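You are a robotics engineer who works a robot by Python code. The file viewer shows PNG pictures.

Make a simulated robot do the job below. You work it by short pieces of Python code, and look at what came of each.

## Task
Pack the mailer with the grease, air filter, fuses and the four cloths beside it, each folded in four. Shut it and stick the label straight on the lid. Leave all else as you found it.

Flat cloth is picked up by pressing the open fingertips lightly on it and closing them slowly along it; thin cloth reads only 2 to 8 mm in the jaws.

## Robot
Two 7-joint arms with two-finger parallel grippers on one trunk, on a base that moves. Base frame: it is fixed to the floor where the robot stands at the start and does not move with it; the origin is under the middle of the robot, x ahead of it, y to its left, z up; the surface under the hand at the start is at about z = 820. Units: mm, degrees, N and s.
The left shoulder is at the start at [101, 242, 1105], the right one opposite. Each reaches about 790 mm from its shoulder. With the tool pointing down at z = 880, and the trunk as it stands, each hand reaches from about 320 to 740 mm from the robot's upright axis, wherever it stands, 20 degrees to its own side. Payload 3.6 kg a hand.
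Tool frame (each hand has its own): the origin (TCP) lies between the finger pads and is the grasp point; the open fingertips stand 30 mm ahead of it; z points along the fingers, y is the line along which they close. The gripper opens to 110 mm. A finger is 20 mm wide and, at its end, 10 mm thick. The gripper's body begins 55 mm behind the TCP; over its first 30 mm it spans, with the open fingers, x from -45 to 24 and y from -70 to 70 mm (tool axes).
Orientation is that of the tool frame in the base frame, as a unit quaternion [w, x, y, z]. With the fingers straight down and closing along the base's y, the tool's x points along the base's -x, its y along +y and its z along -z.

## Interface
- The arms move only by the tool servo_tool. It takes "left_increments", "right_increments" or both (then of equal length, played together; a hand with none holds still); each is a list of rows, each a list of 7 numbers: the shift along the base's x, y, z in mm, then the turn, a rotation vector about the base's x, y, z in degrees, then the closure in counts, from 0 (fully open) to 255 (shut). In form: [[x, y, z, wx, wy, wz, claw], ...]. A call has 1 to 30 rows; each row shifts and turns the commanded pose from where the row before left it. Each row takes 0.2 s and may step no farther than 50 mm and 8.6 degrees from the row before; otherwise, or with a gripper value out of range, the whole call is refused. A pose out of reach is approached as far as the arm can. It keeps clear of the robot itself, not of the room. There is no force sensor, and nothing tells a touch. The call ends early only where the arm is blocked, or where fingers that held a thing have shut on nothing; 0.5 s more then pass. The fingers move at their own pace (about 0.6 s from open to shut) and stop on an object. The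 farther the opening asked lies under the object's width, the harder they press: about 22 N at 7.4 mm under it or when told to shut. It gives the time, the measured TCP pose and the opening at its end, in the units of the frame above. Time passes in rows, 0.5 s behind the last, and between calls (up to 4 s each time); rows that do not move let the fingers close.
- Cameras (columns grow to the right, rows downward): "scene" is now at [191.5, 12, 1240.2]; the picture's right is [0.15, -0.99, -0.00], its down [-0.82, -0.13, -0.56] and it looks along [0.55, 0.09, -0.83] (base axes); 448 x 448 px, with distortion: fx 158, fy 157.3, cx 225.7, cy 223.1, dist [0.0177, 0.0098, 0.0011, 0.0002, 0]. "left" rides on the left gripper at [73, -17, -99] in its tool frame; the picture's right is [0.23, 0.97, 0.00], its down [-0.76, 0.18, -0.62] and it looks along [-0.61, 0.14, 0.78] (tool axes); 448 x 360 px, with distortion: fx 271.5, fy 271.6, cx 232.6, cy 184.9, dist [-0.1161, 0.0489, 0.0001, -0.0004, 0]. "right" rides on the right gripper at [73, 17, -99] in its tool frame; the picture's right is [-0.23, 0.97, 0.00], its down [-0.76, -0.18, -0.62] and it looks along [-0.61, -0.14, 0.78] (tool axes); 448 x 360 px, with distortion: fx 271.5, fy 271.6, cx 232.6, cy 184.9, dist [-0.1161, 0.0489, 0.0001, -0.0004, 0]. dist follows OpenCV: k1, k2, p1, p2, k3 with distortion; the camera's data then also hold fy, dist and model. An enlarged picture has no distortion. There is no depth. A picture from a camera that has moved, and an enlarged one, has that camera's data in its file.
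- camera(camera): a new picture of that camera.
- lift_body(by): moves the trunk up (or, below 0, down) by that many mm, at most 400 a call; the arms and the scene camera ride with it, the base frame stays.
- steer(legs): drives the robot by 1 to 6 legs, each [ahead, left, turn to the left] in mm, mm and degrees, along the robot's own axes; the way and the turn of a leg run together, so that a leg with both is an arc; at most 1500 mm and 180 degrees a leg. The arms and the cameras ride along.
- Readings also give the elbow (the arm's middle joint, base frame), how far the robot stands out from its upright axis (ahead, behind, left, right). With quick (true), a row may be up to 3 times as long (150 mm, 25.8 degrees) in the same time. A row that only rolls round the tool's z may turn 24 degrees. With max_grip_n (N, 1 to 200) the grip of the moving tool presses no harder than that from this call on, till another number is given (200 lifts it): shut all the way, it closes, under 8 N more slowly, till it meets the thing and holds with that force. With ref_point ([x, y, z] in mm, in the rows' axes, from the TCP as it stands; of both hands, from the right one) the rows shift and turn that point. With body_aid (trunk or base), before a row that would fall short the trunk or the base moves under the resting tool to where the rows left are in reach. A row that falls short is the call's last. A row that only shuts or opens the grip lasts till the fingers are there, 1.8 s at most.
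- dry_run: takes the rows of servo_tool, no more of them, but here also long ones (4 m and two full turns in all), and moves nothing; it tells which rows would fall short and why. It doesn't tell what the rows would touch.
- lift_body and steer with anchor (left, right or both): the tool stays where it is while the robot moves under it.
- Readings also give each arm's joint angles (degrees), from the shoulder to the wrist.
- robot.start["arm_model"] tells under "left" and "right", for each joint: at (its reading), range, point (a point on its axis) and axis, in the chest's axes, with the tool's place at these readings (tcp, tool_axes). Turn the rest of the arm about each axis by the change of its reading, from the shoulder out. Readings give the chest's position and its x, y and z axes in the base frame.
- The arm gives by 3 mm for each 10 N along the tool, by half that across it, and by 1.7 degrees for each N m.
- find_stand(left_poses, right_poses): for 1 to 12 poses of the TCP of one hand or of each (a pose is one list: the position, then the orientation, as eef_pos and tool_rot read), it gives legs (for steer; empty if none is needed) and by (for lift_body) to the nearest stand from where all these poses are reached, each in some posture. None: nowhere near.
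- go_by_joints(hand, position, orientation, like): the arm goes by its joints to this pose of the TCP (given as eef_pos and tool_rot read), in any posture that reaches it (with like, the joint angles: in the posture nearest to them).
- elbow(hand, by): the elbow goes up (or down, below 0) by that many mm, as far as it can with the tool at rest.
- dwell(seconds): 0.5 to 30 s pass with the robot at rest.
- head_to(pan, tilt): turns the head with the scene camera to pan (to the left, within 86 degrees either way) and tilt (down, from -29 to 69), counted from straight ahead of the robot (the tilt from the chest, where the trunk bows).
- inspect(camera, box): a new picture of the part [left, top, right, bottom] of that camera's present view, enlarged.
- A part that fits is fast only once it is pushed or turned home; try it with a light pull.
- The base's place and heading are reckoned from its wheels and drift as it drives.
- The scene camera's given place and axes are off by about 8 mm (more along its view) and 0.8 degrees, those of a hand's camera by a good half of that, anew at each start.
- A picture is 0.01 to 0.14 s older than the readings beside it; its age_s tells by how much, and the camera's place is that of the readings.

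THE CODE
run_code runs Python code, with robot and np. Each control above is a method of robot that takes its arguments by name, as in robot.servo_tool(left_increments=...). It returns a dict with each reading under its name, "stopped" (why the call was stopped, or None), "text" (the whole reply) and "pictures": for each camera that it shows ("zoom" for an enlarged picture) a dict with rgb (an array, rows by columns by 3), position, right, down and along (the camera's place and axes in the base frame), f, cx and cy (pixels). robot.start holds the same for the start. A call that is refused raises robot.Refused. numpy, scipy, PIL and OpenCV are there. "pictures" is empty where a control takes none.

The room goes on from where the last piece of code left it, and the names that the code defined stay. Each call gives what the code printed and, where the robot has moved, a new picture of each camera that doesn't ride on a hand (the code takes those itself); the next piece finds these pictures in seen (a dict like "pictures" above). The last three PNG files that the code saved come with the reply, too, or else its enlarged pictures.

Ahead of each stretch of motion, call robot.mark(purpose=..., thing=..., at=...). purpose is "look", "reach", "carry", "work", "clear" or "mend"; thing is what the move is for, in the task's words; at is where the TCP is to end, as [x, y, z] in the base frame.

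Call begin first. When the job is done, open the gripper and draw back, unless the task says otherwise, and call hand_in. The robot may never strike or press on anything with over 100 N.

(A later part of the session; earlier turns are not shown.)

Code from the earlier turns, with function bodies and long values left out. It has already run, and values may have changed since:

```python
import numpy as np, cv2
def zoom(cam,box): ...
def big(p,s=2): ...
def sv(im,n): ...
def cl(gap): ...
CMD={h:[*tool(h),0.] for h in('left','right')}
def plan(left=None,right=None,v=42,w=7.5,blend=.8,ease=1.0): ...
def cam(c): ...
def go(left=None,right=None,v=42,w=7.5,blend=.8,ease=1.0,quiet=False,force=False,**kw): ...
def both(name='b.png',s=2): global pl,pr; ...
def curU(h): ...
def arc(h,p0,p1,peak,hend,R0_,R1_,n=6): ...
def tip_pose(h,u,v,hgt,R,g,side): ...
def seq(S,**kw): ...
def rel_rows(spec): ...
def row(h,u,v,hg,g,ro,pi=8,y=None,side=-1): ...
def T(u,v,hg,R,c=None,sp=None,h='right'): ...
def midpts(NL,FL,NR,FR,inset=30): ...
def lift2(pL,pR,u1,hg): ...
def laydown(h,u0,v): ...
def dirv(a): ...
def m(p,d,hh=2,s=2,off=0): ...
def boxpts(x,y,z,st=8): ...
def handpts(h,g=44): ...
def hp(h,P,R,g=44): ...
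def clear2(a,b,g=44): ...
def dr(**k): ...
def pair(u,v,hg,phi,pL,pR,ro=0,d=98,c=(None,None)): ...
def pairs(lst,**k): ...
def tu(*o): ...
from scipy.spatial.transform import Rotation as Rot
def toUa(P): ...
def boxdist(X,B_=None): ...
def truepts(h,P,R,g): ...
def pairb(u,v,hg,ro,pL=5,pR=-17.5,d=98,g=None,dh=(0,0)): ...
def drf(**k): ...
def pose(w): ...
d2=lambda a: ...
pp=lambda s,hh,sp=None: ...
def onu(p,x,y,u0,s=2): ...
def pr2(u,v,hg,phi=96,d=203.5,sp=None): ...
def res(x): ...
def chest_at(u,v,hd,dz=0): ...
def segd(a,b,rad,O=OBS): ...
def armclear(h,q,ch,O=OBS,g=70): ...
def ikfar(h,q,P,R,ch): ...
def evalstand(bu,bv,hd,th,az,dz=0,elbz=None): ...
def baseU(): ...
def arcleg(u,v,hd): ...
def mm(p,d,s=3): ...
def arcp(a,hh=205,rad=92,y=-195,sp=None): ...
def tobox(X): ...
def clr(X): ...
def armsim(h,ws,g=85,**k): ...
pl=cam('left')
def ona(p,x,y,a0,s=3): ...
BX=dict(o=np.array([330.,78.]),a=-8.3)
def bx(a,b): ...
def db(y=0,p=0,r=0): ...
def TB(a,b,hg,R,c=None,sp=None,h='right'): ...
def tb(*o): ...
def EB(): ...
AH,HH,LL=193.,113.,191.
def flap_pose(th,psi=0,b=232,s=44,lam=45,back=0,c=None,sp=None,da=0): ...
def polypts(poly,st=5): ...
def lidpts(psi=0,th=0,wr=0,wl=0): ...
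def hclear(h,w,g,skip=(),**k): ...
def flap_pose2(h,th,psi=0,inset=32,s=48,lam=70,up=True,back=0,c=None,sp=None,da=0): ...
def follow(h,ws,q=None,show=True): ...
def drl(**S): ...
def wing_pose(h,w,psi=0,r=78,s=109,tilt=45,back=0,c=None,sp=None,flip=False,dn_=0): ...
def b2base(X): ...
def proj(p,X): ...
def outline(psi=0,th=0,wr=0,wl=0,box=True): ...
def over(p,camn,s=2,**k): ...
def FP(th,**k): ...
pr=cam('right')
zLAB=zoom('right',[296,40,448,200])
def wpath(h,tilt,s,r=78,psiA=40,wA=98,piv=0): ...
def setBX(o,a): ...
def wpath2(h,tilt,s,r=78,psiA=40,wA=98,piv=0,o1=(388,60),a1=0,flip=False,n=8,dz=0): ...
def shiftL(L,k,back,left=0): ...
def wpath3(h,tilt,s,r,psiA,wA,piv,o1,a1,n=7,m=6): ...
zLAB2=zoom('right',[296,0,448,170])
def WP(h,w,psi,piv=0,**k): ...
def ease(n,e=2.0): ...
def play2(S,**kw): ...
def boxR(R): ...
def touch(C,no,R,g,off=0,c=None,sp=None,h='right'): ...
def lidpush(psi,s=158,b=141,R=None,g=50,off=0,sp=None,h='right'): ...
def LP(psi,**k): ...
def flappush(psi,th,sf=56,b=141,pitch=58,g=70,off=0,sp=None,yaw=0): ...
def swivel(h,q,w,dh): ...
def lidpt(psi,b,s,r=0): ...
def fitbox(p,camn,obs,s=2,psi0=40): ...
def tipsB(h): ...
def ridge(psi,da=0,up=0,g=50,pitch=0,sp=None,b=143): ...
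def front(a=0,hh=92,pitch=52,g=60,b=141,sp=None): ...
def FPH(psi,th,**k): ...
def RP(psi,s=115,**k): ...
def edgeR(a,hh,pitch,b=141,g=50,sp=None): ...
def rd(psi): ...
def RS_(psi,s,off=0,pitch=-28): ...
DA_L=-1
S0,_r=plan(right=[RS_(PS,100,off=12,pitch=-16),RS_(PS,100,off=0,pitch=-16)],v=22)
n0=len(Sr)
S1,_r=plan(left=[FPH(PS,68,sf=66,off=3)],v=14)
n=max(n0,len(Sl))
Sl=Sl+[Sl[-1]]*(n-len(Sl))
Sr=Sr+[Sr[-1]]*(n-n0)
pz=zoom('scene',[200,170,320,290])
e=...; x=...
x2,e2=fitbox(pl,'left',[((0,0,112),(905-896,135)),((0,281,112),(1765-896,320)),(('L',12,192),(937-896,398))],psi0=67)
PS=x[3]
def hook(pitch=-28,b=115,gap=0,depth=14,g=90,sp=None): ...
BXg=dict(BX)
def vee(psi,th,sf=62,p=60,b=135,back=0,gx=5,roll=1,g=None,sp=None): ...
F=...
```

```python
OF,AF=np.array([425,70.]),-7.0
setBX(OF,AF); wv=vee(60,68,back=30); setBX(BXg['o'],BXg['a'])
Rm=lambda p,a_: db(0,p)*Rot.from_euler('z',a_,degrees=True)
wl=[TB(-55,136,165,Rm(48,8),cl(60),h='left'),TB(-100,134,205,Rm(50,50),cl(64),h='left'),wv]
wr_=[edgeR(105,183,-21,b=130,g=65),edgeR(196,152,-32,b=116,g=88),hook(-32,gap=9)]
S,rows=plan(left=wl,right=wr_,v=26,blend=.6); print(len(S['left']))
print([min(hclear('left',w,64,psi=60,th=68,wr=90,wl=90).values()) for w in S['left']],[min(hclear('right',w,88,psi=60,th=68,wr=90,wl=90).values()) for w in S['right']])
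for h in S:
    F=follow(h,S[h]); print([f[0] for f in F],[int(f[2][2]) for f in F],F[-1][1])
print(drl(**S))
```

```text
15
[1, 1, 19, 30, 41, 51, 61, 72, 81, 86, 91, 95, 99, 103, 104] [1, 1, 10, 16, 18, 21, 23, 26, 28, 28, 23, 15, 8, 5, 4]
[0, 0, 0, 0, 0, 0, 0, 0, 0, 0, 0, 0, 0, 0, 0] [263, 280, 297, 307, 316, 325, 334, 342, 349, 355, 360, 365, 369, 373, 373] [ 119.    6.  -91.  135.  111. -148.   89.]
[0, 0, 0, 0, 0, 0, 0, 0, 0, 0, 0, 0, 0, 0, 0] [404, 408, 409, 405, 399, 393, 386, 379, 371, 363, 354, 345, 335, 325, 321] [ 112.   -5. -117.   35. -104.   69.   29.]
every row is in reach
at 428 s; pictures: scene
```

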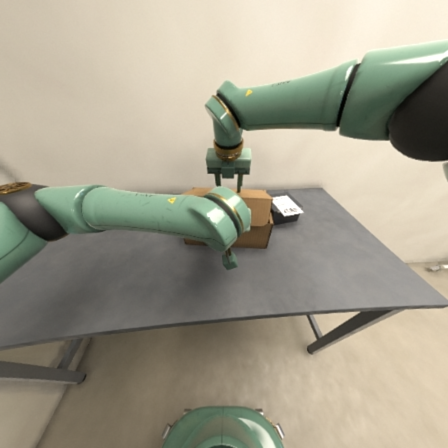

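```python
wl=[TB(-30,136,165,Rm(49,0),cl(60),h='left'),TB(-62,136,194,Rm(48,12),cl(60),h='left'),TB(-102,134,210,Rm(50,52),cl(64),h='left'),wv]
robot.mark(purpose='mend',thing='mailer: hook its back wall so it cannot slide away',at=[float(x) for x in wr_[-1][0]])
r=go(left=wl,right=wr_,v=26,blend=.6); PS=60
both(); pz=zoom('scene',[200,160,320,280])
sv(np.hstack([over(pz,'scene',psi=PS,th=68,wr=90,wl=90)[:720],over(pl,'left',psi=PS,th=68,wr=90,wl=90)]),'b.png'); sv(over(pr,'right',psi=PS,th=68,wr=90,wl=90),'s.png')
```

```text
t=431.2 stopped=None
 left: [ 421.1  112.5 1047.4] err [-0.6  0.4  0. ] rot err [ 0.1  0.1 -0.2] gap 63.4 elbow [479.0, 356.8, 1214.2] q [123.7, 5.8, -93.9, 135.2, 108.0, -140.1, 85.9]
 right: [731.9 -33.2 954.4] err [-0.6 -0.1  0.2] rot err [-0.2  0.1 -0.2] gap 90.5 elbow [356.9, -59.0, 1142.0] q [112.4, -4.9, -117.4, 35.6, -104.2, 69.2, 29.6]
 base [27.8, 245.8, -18.5] chest [106.4, 221.5, 1109.5] out [780.0, 310.0, 310.0, 300.0]
at 431 s; pictures: scene, b.png, s.png
```

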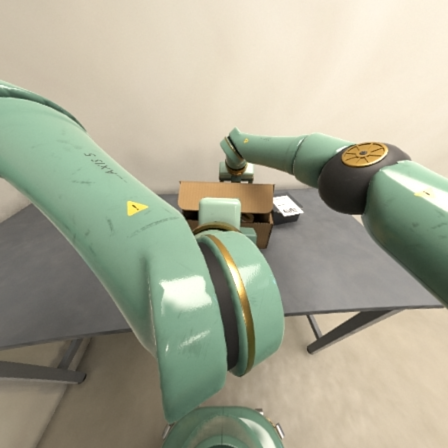

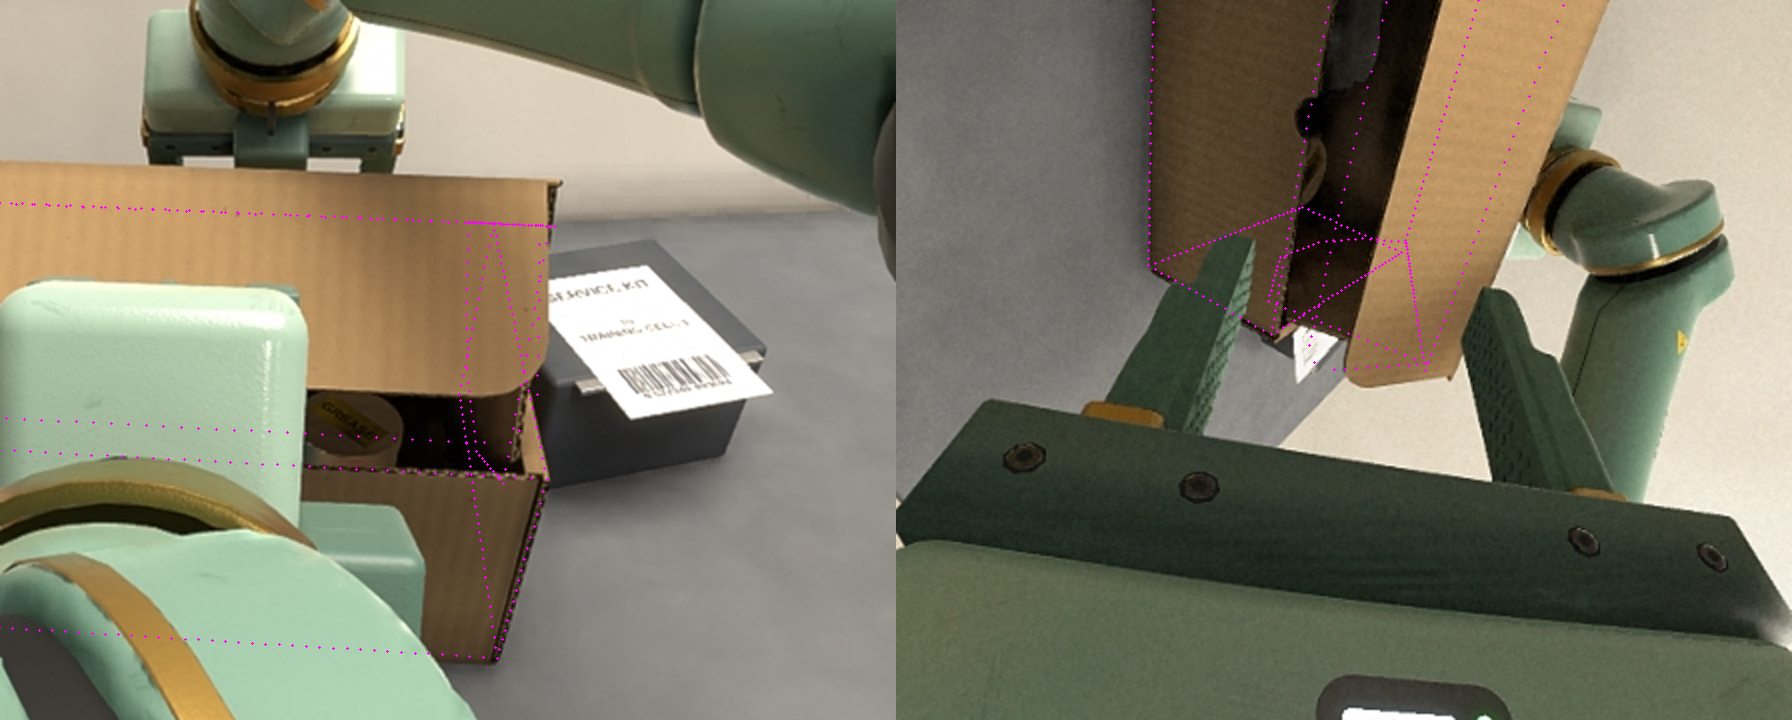

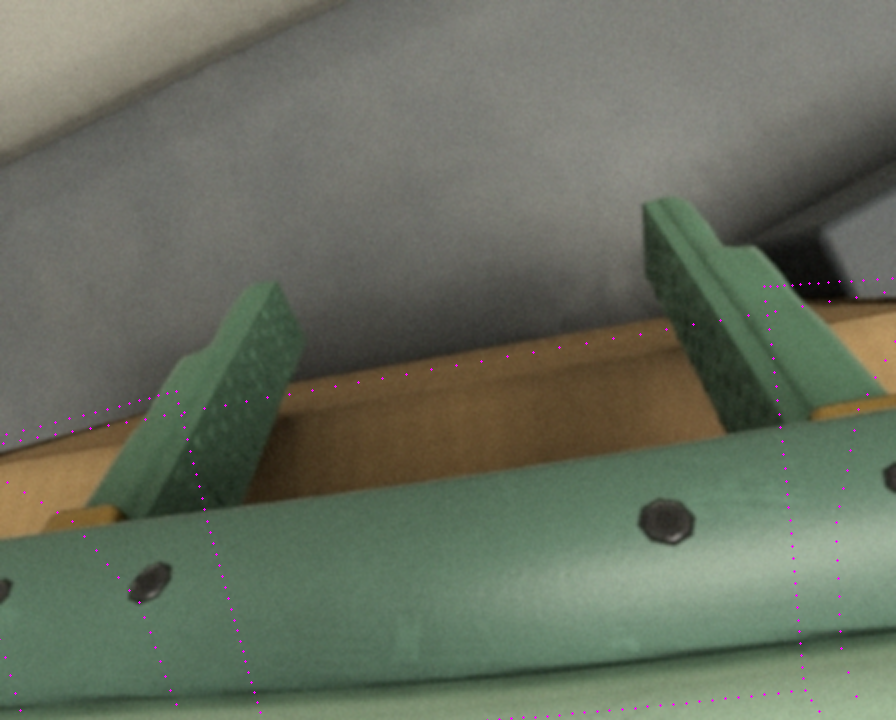

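```python
Sr=[]
for f in ease(10):
    g=np.clip((f*90-9)/81,0,1); setBX(BXg['o']+(OF-BXg['o'])*g,BXg['a']+(AF-BXg['a'])*g)
    Sr.append(hook(-32+18*min(1,f*1.3),gap=9*(1-min(1,f*10)),depth=14+12*f))
F=follow('right',Sr); print([f[0] for f in F],[int(f[1][3]) for f in F],hclear('left',CMD['left'],64,psi=55,th=68,wr=90,wl=90))
robot.mark(purpose='mend',thing='mailer: draw it forward to its place',at=[float(x) for x in Sr[-1][0]])
r=play2({'right':Sr}); PS=55
both(); pz=zoom('scene',[200,170,320,290])
sv(np.hstack([over(pz,'scene',psi=PS,th=68,wr=90,wl=90)[:720],over(pl,'left',psi=PS,th=68,wr=90,wl=90)]),'b.png'); sv(over(pr,'right',psi=PS,th=68,wr=90,wl=90),'s.png')
```

```text
[0, 0, 0, 0, 0, 0, 0, 0, 0, 0] [35, 36, 37, 39, 40, 41, 42, 48, 52, 54] {'lid': 59, 'flap': 23, 'wr': 130, 'wl': 141, 'wall': 88}
t=433.5 stopped=None
 left: [ 421.1  112.5 1047.4] err [-0.6  0.4  0. ] rot err [-0.1  0.1 -0.1] gap 63.4 elbow [479.0, 356.8, 1214.2] q [123.6, 5.8, -93.9, 135.2, 108.0, -140.1, 86.0]
 right: [652.   -1.9 944.5] err [-0.7  0.3  1.2] rot err [-0.1 -0.1 -0.1] gap 90.5 elbow [344.1, -96.0, 1171.9] q [117.6, 2.4, -115.9, 54.6, -98.4, 83.0, 28.6]
 base [27.8, 245.8, -18.5] chest [106.4, 221.5, 1109.5] out [740.0, 310.0, 310.0, 310.0]
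at 434 s; pictures: scene, b.png, s.png
```

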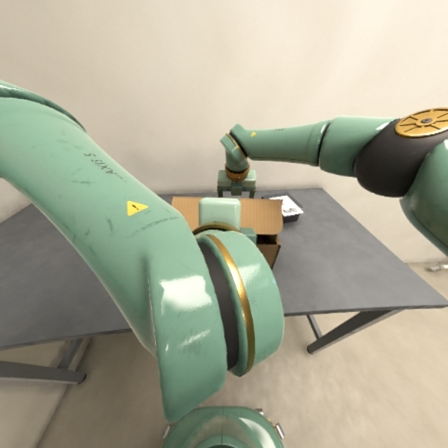

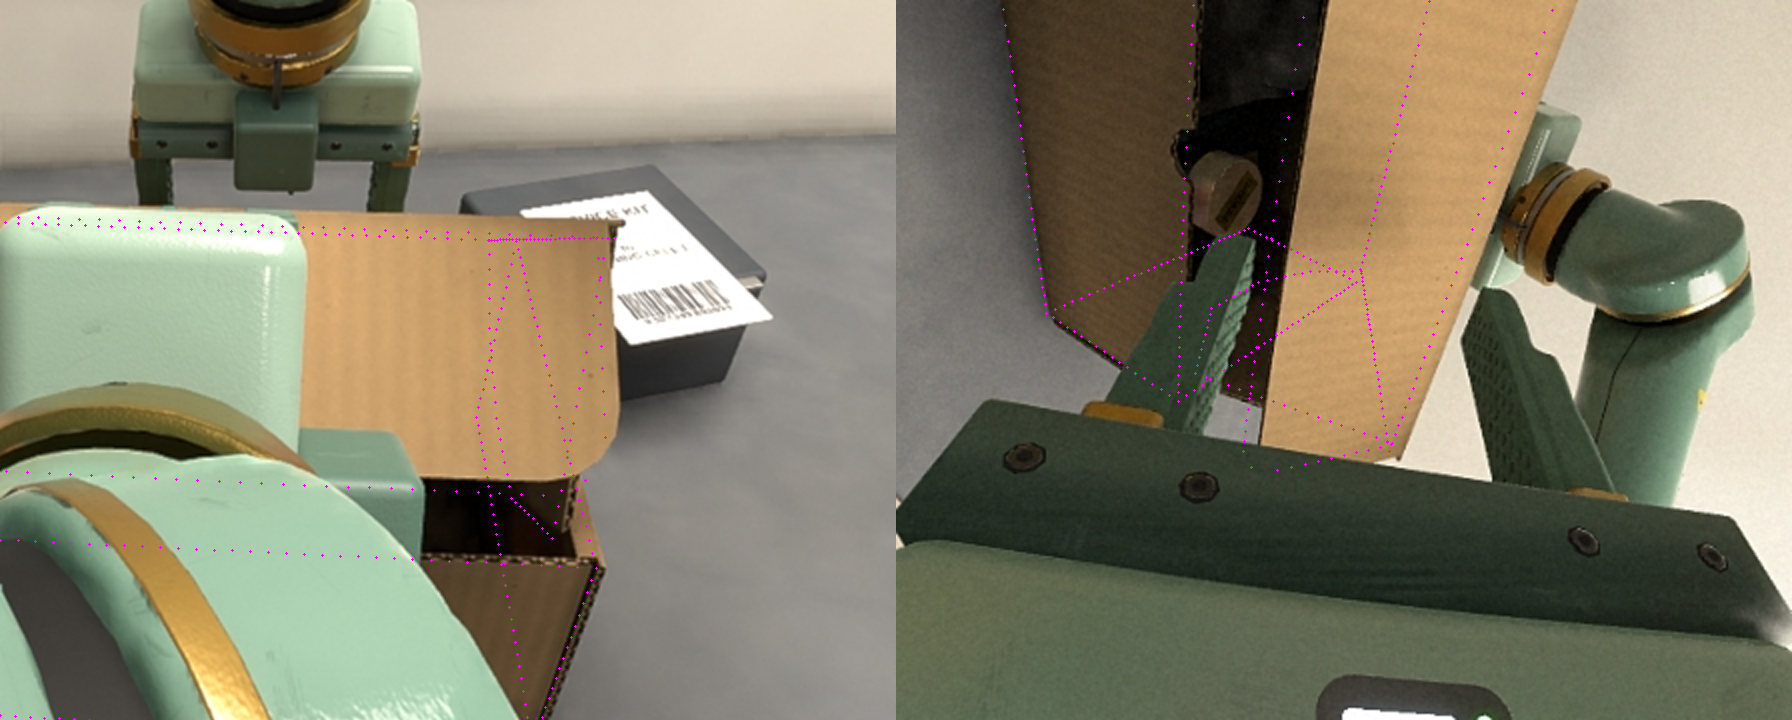

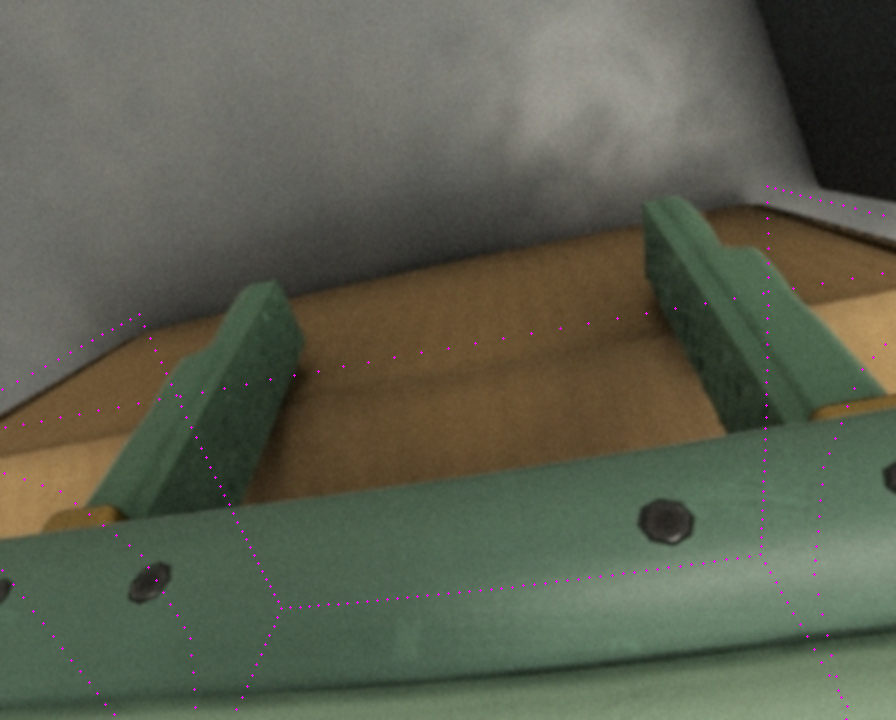

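```python
x,e=fitbox(pz,'scene',[((0,0,112),(603,560)),(('L',12,192),(626,222))],psi0=54); print(x,e)
ws=[vee(53.5,68,back=14,gx=9),vee(53.5,70,gx=9)]+[vee(53.5+(t-70)/34,t,gx=9-3*(t-70)/34) for t in (80,90,98,104)]
S,_r=plan(left=ws,v=15,blend=.4); F=follow('left',S['left']); print([f[0] for f in F],[int(f[2][2]) for f in F],[int(f[1][5]) for f in F],[round((255-w[2])/255*110) for w in S['left']],clear2(S['left'][-1],CMD['right'],70))
robot.mark(purpose='work',thing='tuck flap: push it in behind the front wall',at=[float(x) for x in ws[-1][0]])
r=go(left=ws,v=15,blend=.4); PS=55
both(); pz=zoom('scene',[200,170,320,290])
sv(np.hstack([over(pz,'scene',psi=PS,th=104,wr=90,wl=90)[:720],over(pl,'left',psi=PS,th=104,wr=90,wl=90)]),'b.png')
```

```text
[428.1  66.5  -6.5  54.1] [ 0.  0. -0. -0.]
[0, 0, 0, 0, 0, 0, 0] [391, 384, 371, 352, 333, 315, 310] [-140, -140, -141, -140, -140, -139, -138] [63, 63, 64, 67, 70, 70, 70] 60.058334955503206
t=435.4 stopped=None
 left: [ 481.3   88.9 1028.4] err [-1.4  0.4  0.4] rot err [0.3 0.2 0.1] gap 70.5 elbow [503.9, 377.0, 1133.0] q [108.4, 10.7, -89.9, 126.1, 90.4, -138.3, 66.1]
 right: [651.7  -1.9 944. ] err [-1.   0.3  0.7] rot err [-0.1 -0.  -0.1] gap 90.5 elbow [344.9, -97.1, 1170.8] q [117.7, 2.4, -115.9, 54.7, -98.3, 83.2, 28.6]
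 base [27.8, 245.8, -18.5] chest [106.7, 221.6, 1108.5] out [740.0, 310.0, 330.0, 310.0]
at 435 s; pictures: scene, b.png
```

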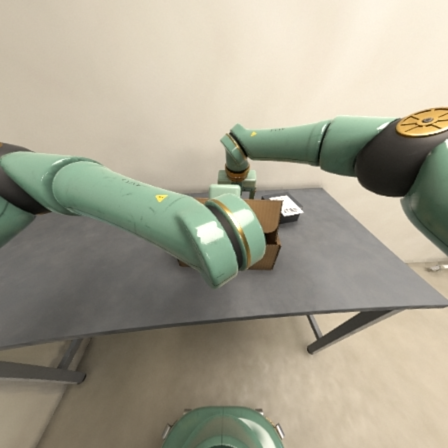

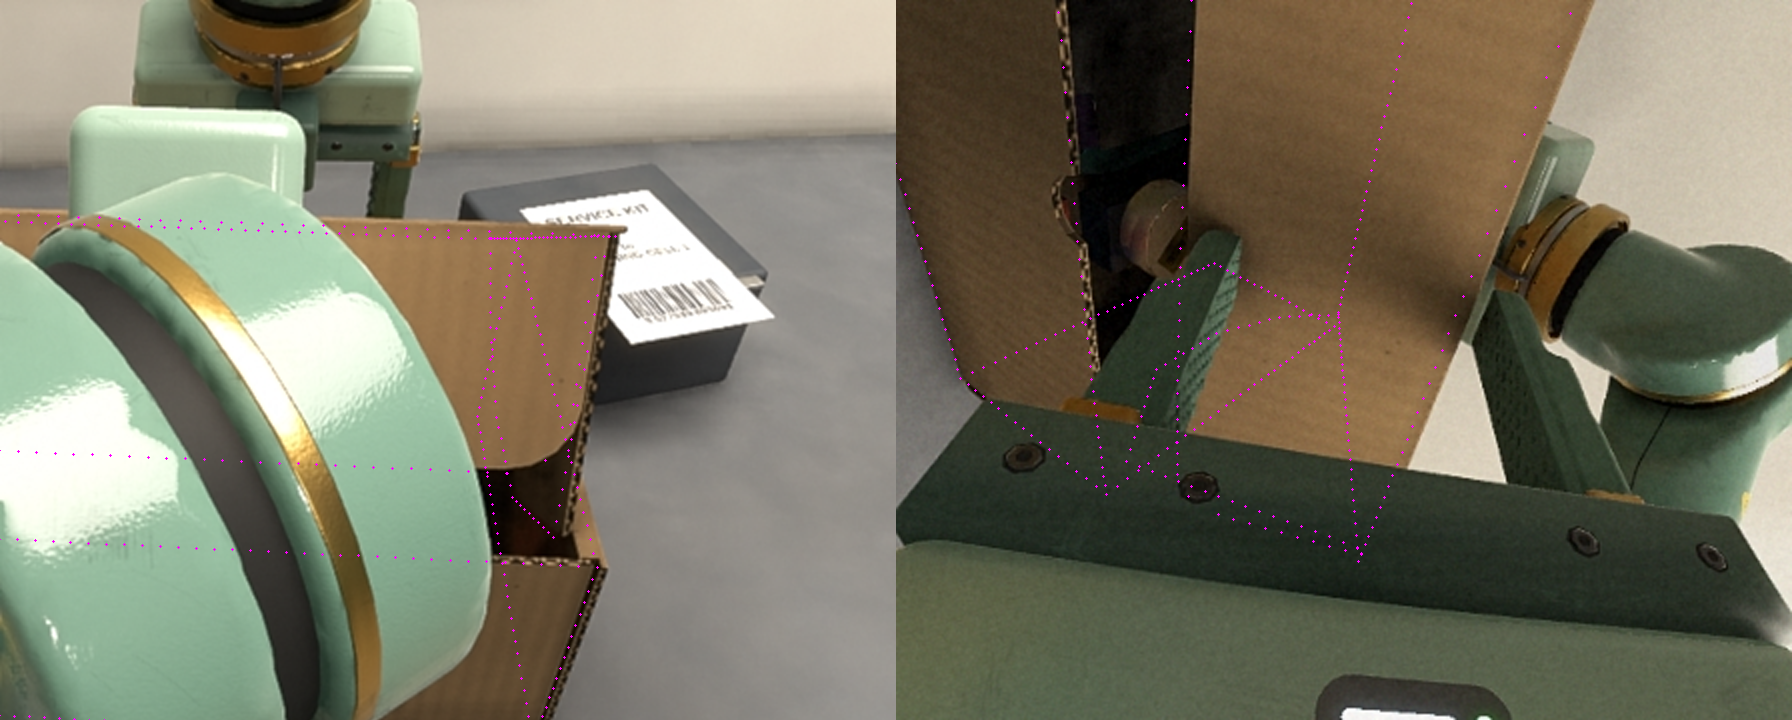

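```python
ws=[vee(54.5,113,gx=5),vee(56,113,gx=0),vee(59,112,sf=61,gx=-1),vee(63,111,sf=59,gx=-1)]
S,_r=plan(left=ws,v=9,blend=.4); print([round((255-w[2])/255*110) for w in S['left']],hclear('left',ws[-1],57,psi=63,th=111,wr=90,wl=90))
robot.mark(purpose='work',thing='mailer lid: lower it with the flap held in',at=[float(x) for x in ws[-1][0]])
r=go(left=ws,v=9,blend=.4); PS=63
both(); pz=zoom('scene',[200,170,320,290])
sv(np.hstack([over(pz,'scene',psi=PS,th=111,wr=90,wl=90)[:720],over(pl,'left',psi=PS,th=111,wr=90,wl=90)]),'b.png')
```

```text
[69, 66, 61, 58, 56, 56] {'lid': 0, 'flap': 2, 'wr': 108, 'wl': 112, 'wall': 20}
t=436.9 stopped=None
 left: [479.4  89.5 997.2] err [-1.6  0.4  0.9] rot err [-0.1  0.2 -0.3] gap 57.1 elbow [505.0, 376.9, 1110.0] q [104.4, 10.7, -93.4, 126.8, 84.3, -137.5, 67.1]
 right: [651.8  -2.  944. ] err [-0.9  0.2  0.7] rot err [-0.1 -0.  -0.1] gap 90.5 elbow [344.9, -97.1, 1170.8] q [117.7, 2.4, -115.9, 54.7, -98.3, 83.2, 28.5]
 base [27.8, 245.8, -18.5] chest [106.7, 221.6, 1108.5] out [740.0, 310.0, 340.0, 310.0]
at 437 s; pictures: scene, b.png
```

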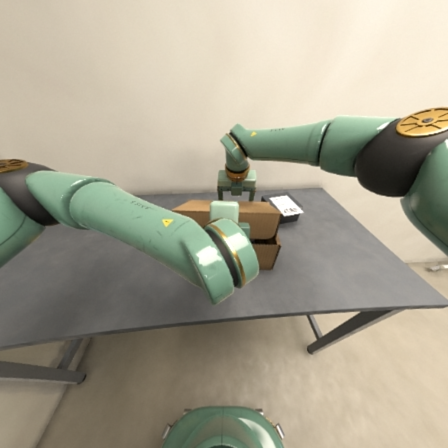

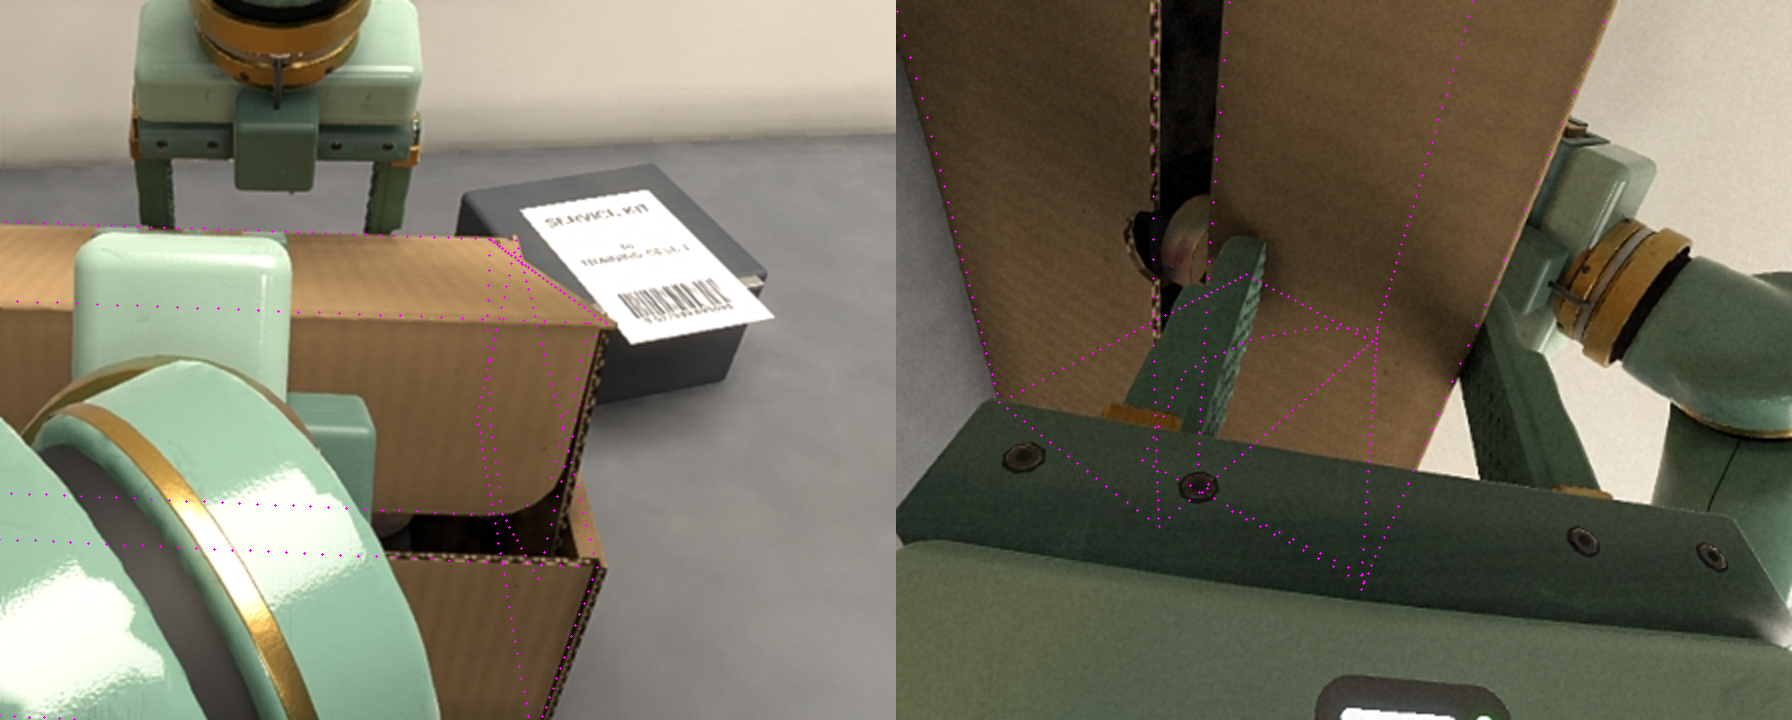

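```python
def vee2(psi,th,sf,p,gx=-1,b=135):
    p_=np.radians(psi); t=np.radians(psi+th); q=np.radians(p)
    O=np.array([AH,HH]); K=O+LL*np.array([-np.sin(p_),np.cos(p_)]); f=np.array([-np.sin(t),np.cos(t)]); no=np.array([np.cos(t),np.sin(t)]); nl=np.array([np.cos(p_),np.sin(p_)])
    n=np.array([np.cos(q),np.sin(q)]); C=K+sf*f+1.5*no
    g=max((K-C)@n+2.2,(1.5-(C-O)@nl)/(n@nl))+gx
    return vee(psi,th,sf=sf,p=p,g=g,b=b),C+g*n,g
ws=[vee2(65.5,111,55,56)[0],vee2(68,110,48,51)[0],vee2(71,108,40,46)[0]]
print([vee2(*a)[1:] for a in ((63,111,59,60),(65.5,111,55,56),(68,110,48,51),(71,108,40,46))])
print([hclear('left',w,(255-w[2])/255*110,psi=p_,th=109,wr=90,wl=90)['wall'] for w,p_ in zip(ws,(65.5,68,71))],follow('left',ws)[-1])
robot.mark(purpose='work',thing='mailer lid: lower it so the flap enters the box',at=[float(x) for x in ws[-1][0]])
r=go(left=ws,v=9,w=4,blend=.4); PS=71
both(); pz=zoom('scene',[200,170,320,290])
sv(np.hstack([over(pz,'scene',psi=PS,th=108,wr=90,wl=90)[:720],over(pl,'left',psi=PS,th=108,wr=90,wl=90)]),'b.png')
```

```text
[(array([ 43.3, 189.9]), np.float64(56.19718384024216)), (array([ 44.1, 181.4]), np.float64(53.12679177153014)), (array([ 43.1, 174.1]), np.float64(48.271192806379155)), (array([ 40.2, 166.2]), np.float64(43.141501061328526))]
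[17, 17, 16] (0, array([ 103.,   12.,  -87.,  122.,   94., -130.,   57.]), array([397., 497., 287.]))
t=438.2 stopped=None
 left: [479.3  89.4 987.7] err [-2.2  0.4  0.1] rot err [ 0.  -0.1 -0.1] gap 43.6 elbow [507.1, 383.1, 1108.0] q [103.6, 11.9, -87.3, 122.1, 93.9, -130.3, 57.7]
 right: [651.8  -2.  944. ] err [-0.9  0.2  0.7] rot err [-0.1 -0.  -0.1] gap 90.5 elbow [344.9, -97.1, 1170.8] q [117.7, 2.4, -115.9, 54.6, -98.3, 83.2, 28.5]
 base [27.8, 245.8, -18.5] chest [106.7, 221.6, 1108.5] out [740.0, 310.0, 340.0, 310.0]
at 438 s; pictures: scene, b.png
```

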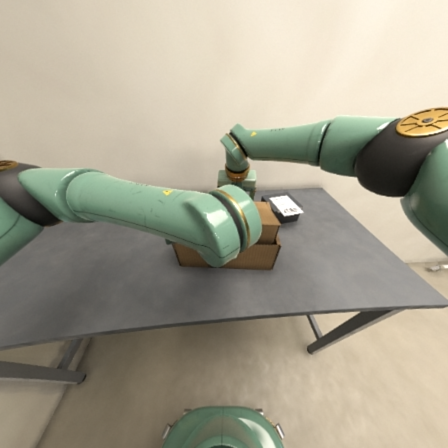

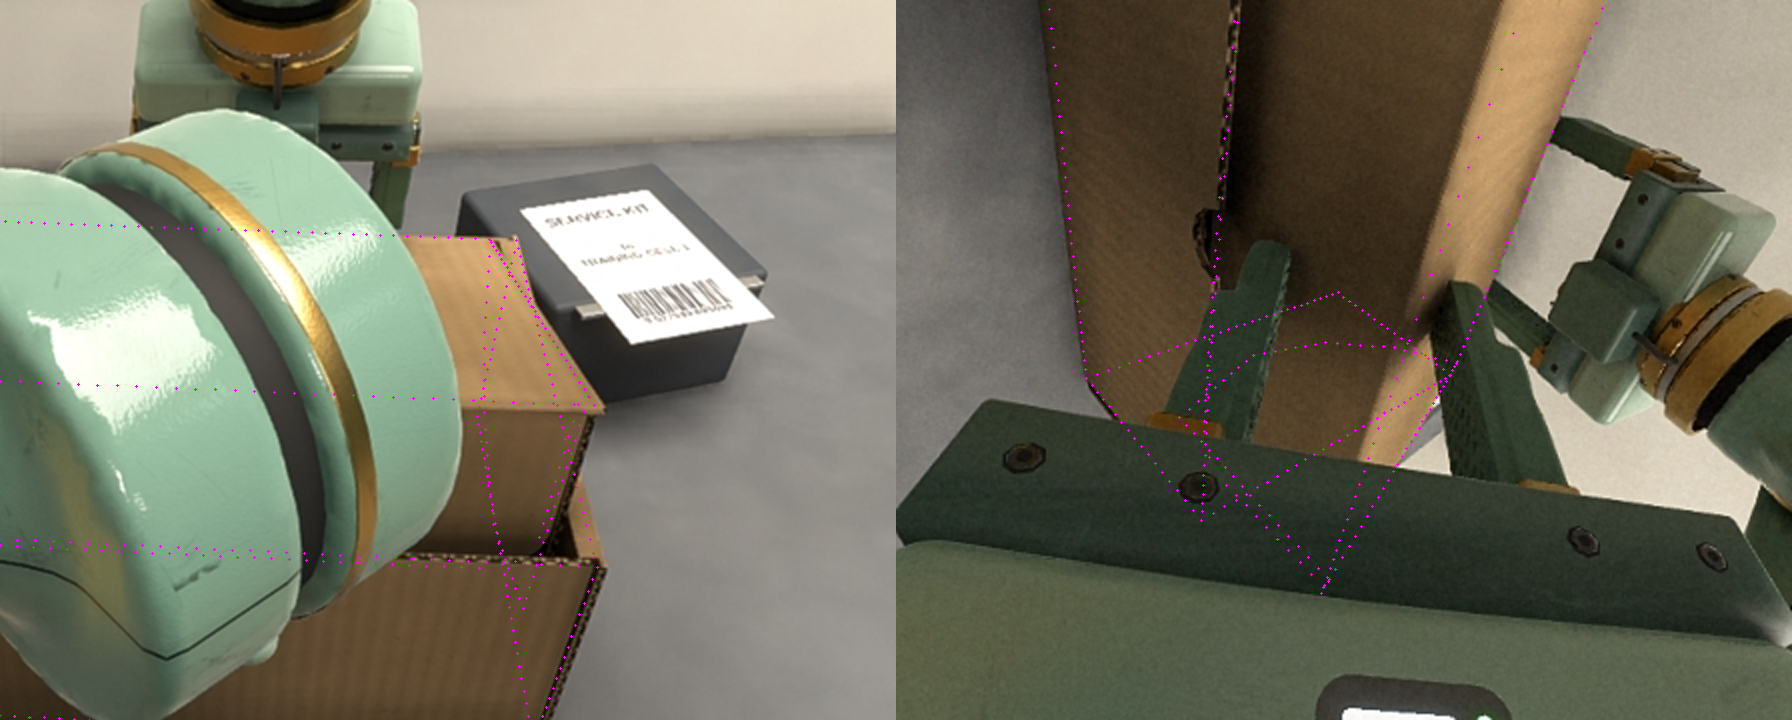

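```python
def top(psi,s=162,p=46,g=80,off=-1,b=135,sp=None):
    p_=np.radians(psi); q=np.radians(p); U_=np.array([AH,HH])+s*np.array([-np.sin(p_),np.cos(p_)])+(1.5+off)*np.array([np.cos(p_),np.sin(p_)])
    M=U_-g/2*np.array([np.cos(q),np.sin(q)])
    return TB(M[0]+DA_L,b,M[1],Rm(p,90),cl(g),sp,h='left')
print(np.linalg.norm(top(71,g=43.1)[0]-CMD['left'][0]))
Sl=[top(71,g=52),top(71.3,g=64),top(72,g=76),top(73.5,g=80)]+[top(73.5+15.5*f) for f in ease(7)]
F=follow('left',Sl); print([f[0] for f in F],[int(f[2][2]) for f in F],[hclear('left',w,(255-w[2])/255*110,psi=80,th=100,wr=90,wl=90)['wall'] for w in Sl])
robot.mark(purpose='work',thing='mailer lid: press it shut',at=[float(x) for x in Sl[-1][0]])
r=play2({'left':Sl}); PS=89
both(); pz=zoom('scene',[160,170,320,330])
sv(np.hstack([over(pz,'scene',psi=PS,th=91,wr=90,wl=90)[:720],big(pl,2)]),'b.png'); sv(big(pr,2),'s.png')
```

```text
0.1745876558965513
[0, 0, 0, 0, 0, 0, 0, 0, 0, 0, 0] [287, 286, 284, 281, 279, 275, 269, 263, 256, 251, 249] [10, 9, 14, 18, 19, 21, 22, 24, 25, 23, 21]
t=440.7 stopped=None
 left: [459.4  97.2 924.4] err [-1.7  0.3  0. ] rot err [-0.1 -0.2 -0.2] gap 80.0 elbow [503.9, 379.0, 1069.0] q [97.0, 11.1, -95.0, 125.0, 85.1, -130.7, 63.5]
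 right: [651.6  -2.  944.1] err [-1.1  0.2  0.8] rot err [-0.1 -0.  -0.2] gap 90.5 elbow [344.9, -97.1, 1170.8] q [117.7, 2.4, -115.9, 54.7, -98.3, 83.2, 28.6]
 base [27.8, 245.8, -18.5] chest [106.8, 221.6, 1108.5] out [740.0, 310.0, 340.0, 310.0]
at 441 s; pictures: scene, b.png, s.png
```

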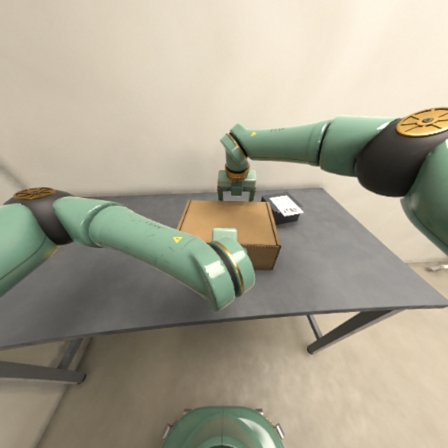

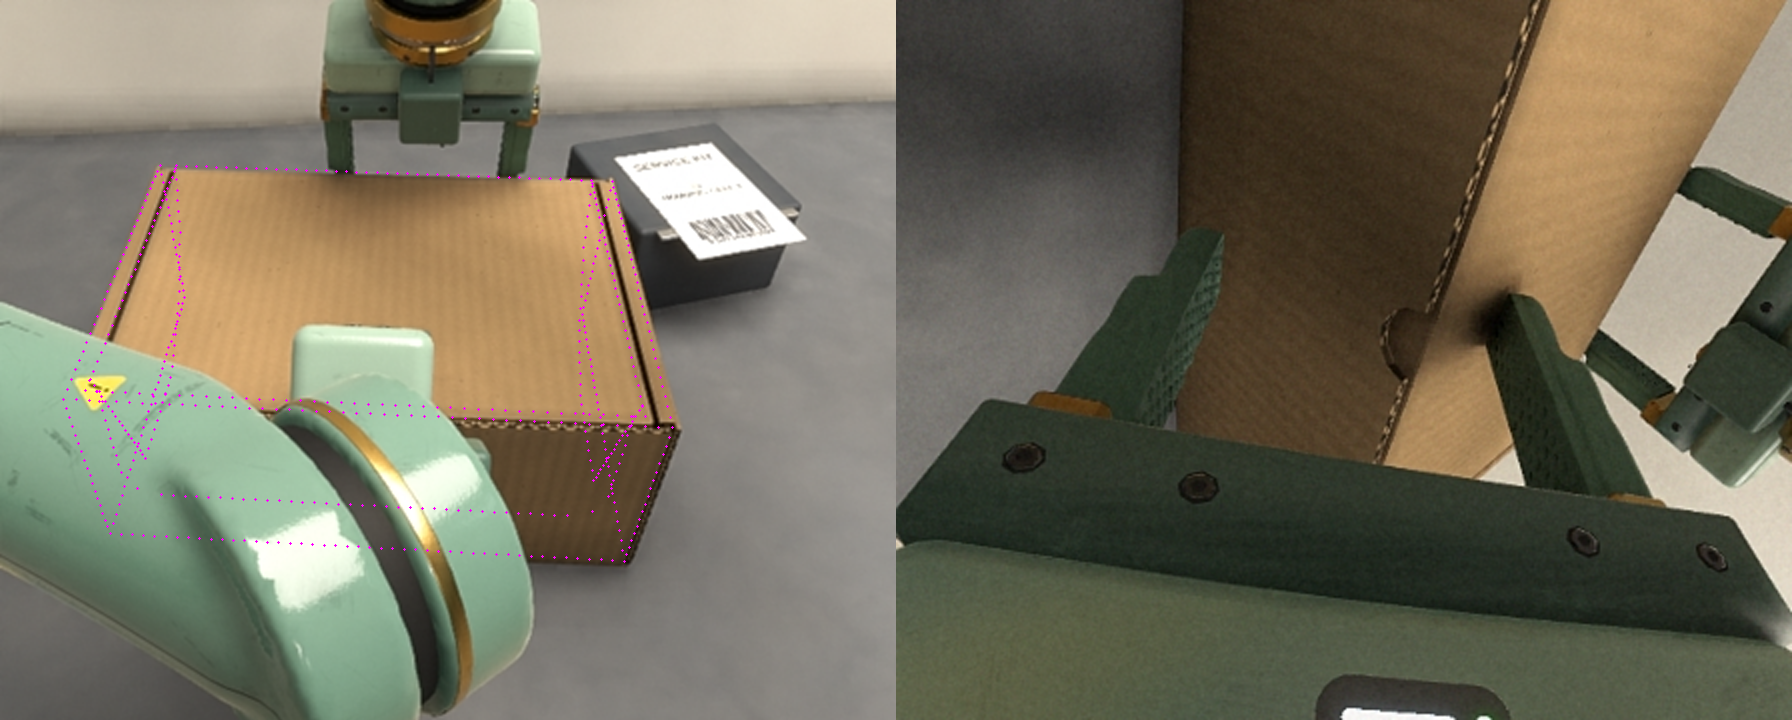

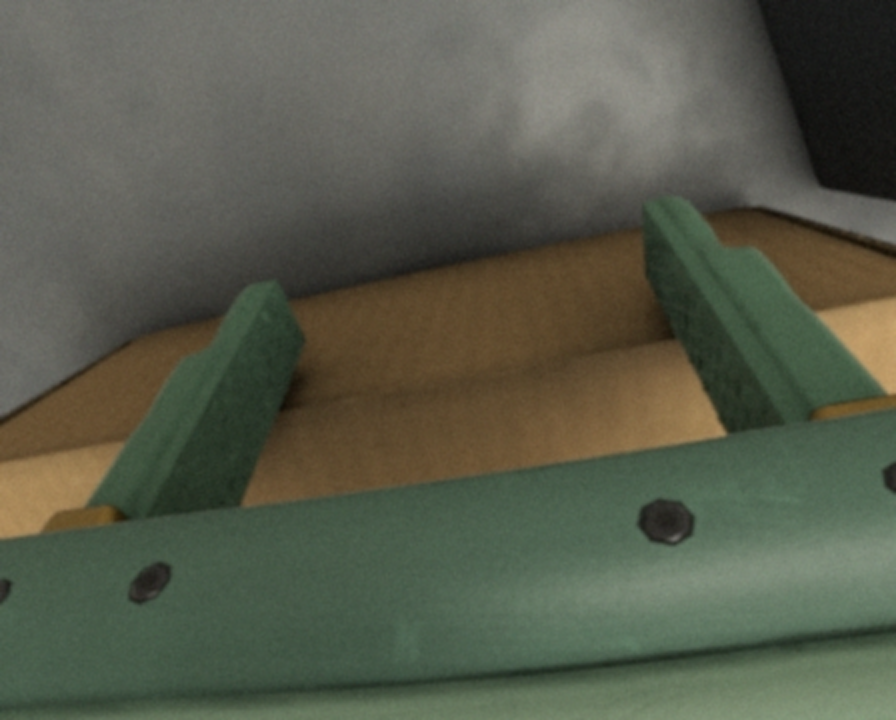

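```python
robot.mark(purpose='work',thing='mailer lid: press it home',at=[float(x) for x in top(90.3)[0]])
r=play2({'left':[top(89.6),top(90.3),top(90.3)]})
zc=zoom('left',[200,60,340,230]); 
wl=[top(84,g=74),TB(-5,175,190,Rm(30,90),cl(40),h='left'),TB(50,330,225,db(-90,35),255,h='left')]
Sl,_r=plan(left=wl,v=32); Sl=Sl['left']; n=len(Sl); print(n)
Oa,Aa=BX['o'].copy(),BX['a']; OG,AG=np.array([390,70.]),-4.5; Sr=[]
for f in [0]*3+list(ease(6))+[1]*(n-9):
    setBX(Oa+(OG-Oa)*f,Aa+(AG-Aa)*f); Sr.append(hook(-14+6*f,depth=26))
F=follow('left',Sl); print([f[0] for f in F],[int(f[2][2]) for f in F],min(clear2(a,b,80) for a,b in zip(Sl,Sr)),[hclear('left',w,80,psi=90,th=90,wr=90,wl=90)['wall'] for w in Sl])
robot.mark(purpose='clear',thing='mailer: let go of the lid and set the mailer back in its place',at=[float(x) for x in Sl[-1][0]])
r=play2({'left':Sl,'right':Sr}); PS=90
pz=zoom('scene',[150,180,320,350]); sv(np.hstack([over(pz,'scene',psi=PS,th=90,wr=90,wl=90),big(pz,2)]),'b.png'); sv(big(zc,2),'s.png')
```

```text
t=441.4 stopped=None
 left: [459.8  97.2 921.2] err [-1.2  0.3  0.5] rot err [-0.1 -0.2 -0.2] gap 79.6 elbow [504.0, 379.9, 1065.9] q [96.5, 11.1, -95.3, 124.8, 84.3, -130.5, 63.3]
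 right: [651.9  -2.2 943.7] err [-0.8  0.   0.4] rot err [-0.1 -0.  -0.2] gap 90.5 elbow [344.8, -96.0, 1171.1] q [117.6, 2.4, -115.9, 54.5, -98.3, 83.2, 28.5]
 base [27.8, 245.8, -18.5] chest [106.7, 221.6, 1108.5] out [740.0, 310.0, 340.0, 310.0]
11
[0, 0, 0, 0, 0, 0, 0, 0, 0, 0, 0] [254, 278, 301, 322, 313, 290, 273, 262, 256, 255, 256] 76.165231519983 [0, 0, 9, 40, 57, 65, 75, 83, 96, 115, 120]
t=444.1 stopped=None
 left: [ 601.1  270.4 1066.3] err [-1.3  0.7  0.7] rot err [-0.2  0.1 -0.1] gap 0.0 elbow [487.0, 567.1, 1071.8] q [90.8, 44.8, -48.6, 91.2, 150.0, -121.7, -1.1]
 right: [616.9  16.5 943.7] err [-0.5  0.5  0.7] rot err [-0.1 -0.2  0.1] gap 90.5 elbow [338.0, -108.8, 1180.9] q [119.6, 4.9, -115.0, 62.9, -96.3, 86.5, 28.6]
 base [27.8, 245.8, -18.5] chest [107.1, 221.5, 1108.1] out [710.0, 310.0, 520.0, 320.0]
at 444 s; pictures: scene, b.png, s.png
```

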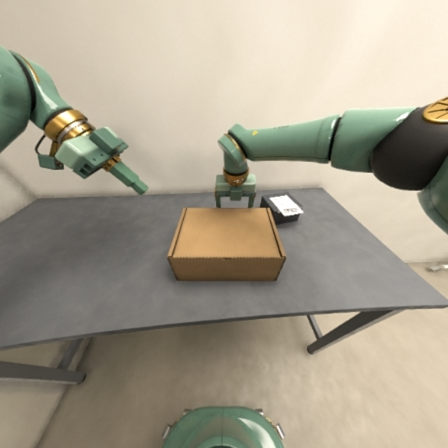

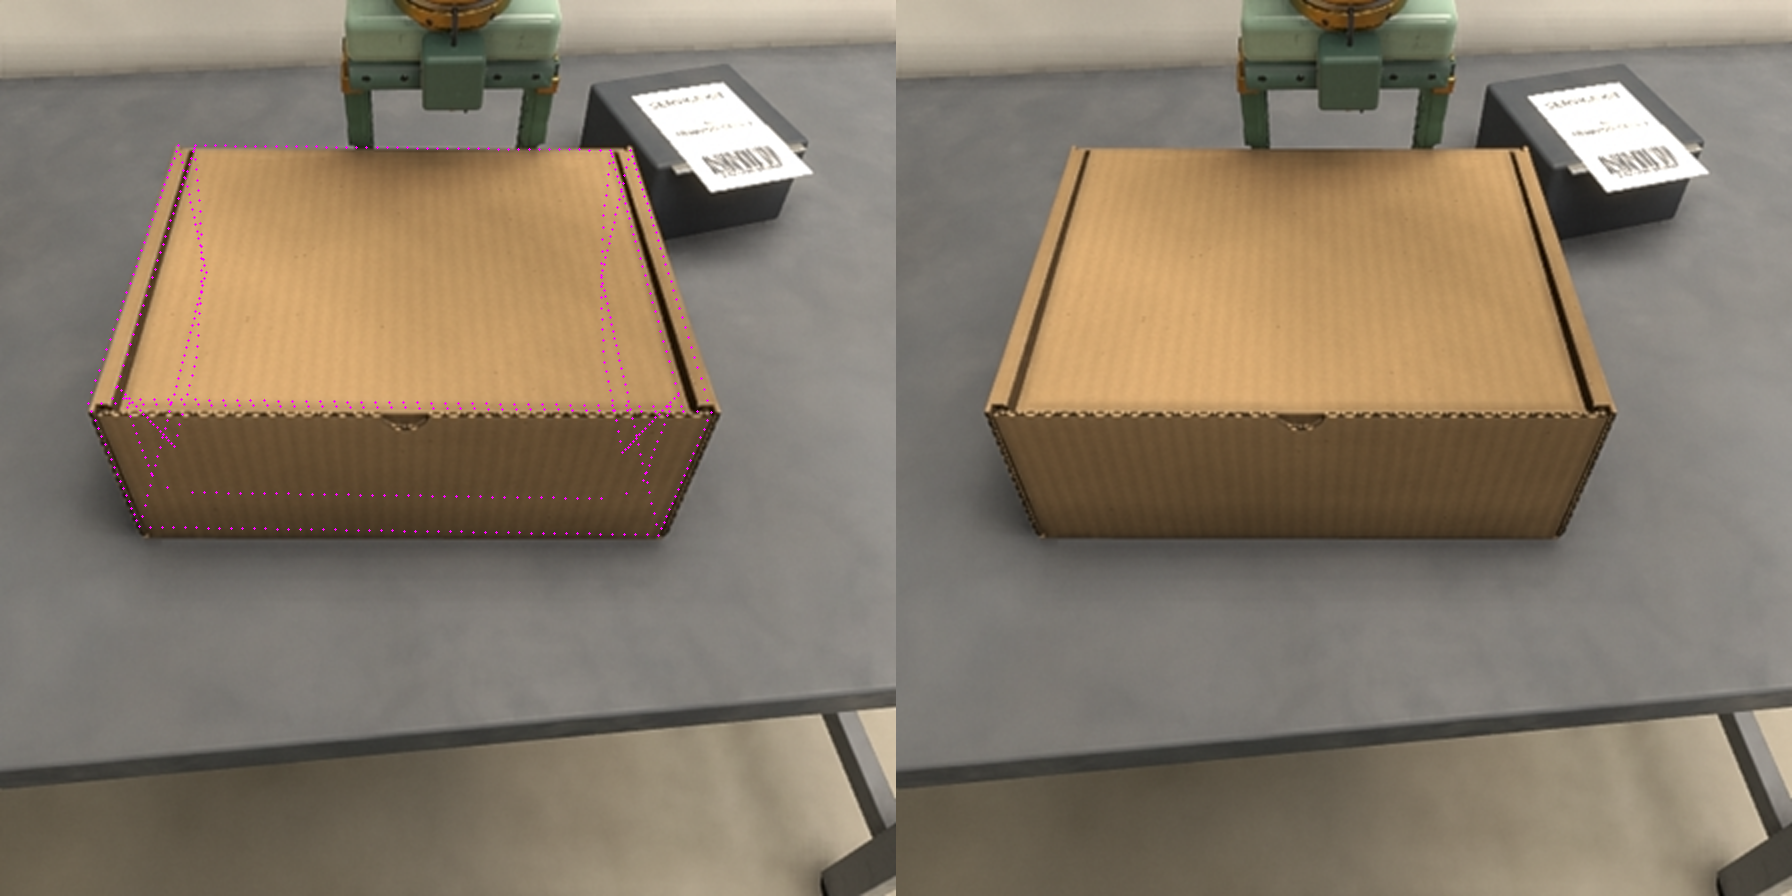

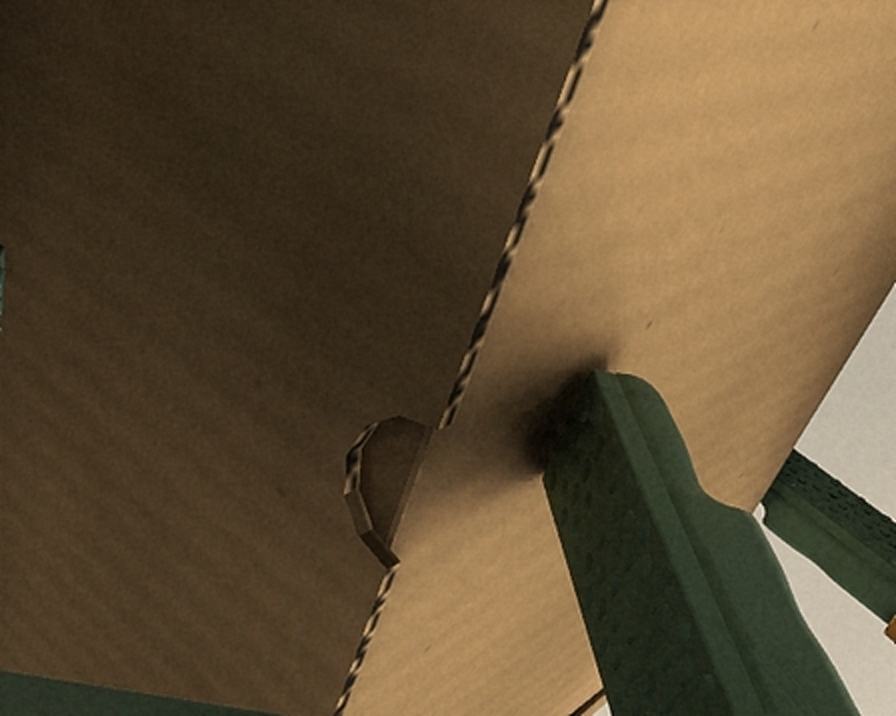

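```python
x,e=fitbox(pz,'scene',[((0,0,112),(720,413)),((0,281,112),(89,411)),((0,0,0),(665,538)),((0,281,0),(143,538)),((194,0,112),(633,148)),((194,281,112),(177,149))],psi0=90); print(x,e)
setBX(x[:2],x[2])
zs=zoom('scene',[252,182,312,242]); pl=cam('left')
sv(np.hstack([big(zs,2)[:720],big(pl,2)]),'b.png'); sv(np.hstack([big(zLAB,2)[:716],big(zLAB2,2)[:716]]) ,'s.png'); print(zLAB['rgb'].shape,zLAB2['rgb'].shape,zs['rgb'].shape)
```

```text
[388.6  66.9  -3.7  90. ] [-1.  1.  2.  1.  0. -1. -0. -3. -2.  3. -0.  1.]
(358, 448, 3) (358, 448, 3) (448, 448, 3)
at 444 s; pictures: b.png, s.png
```

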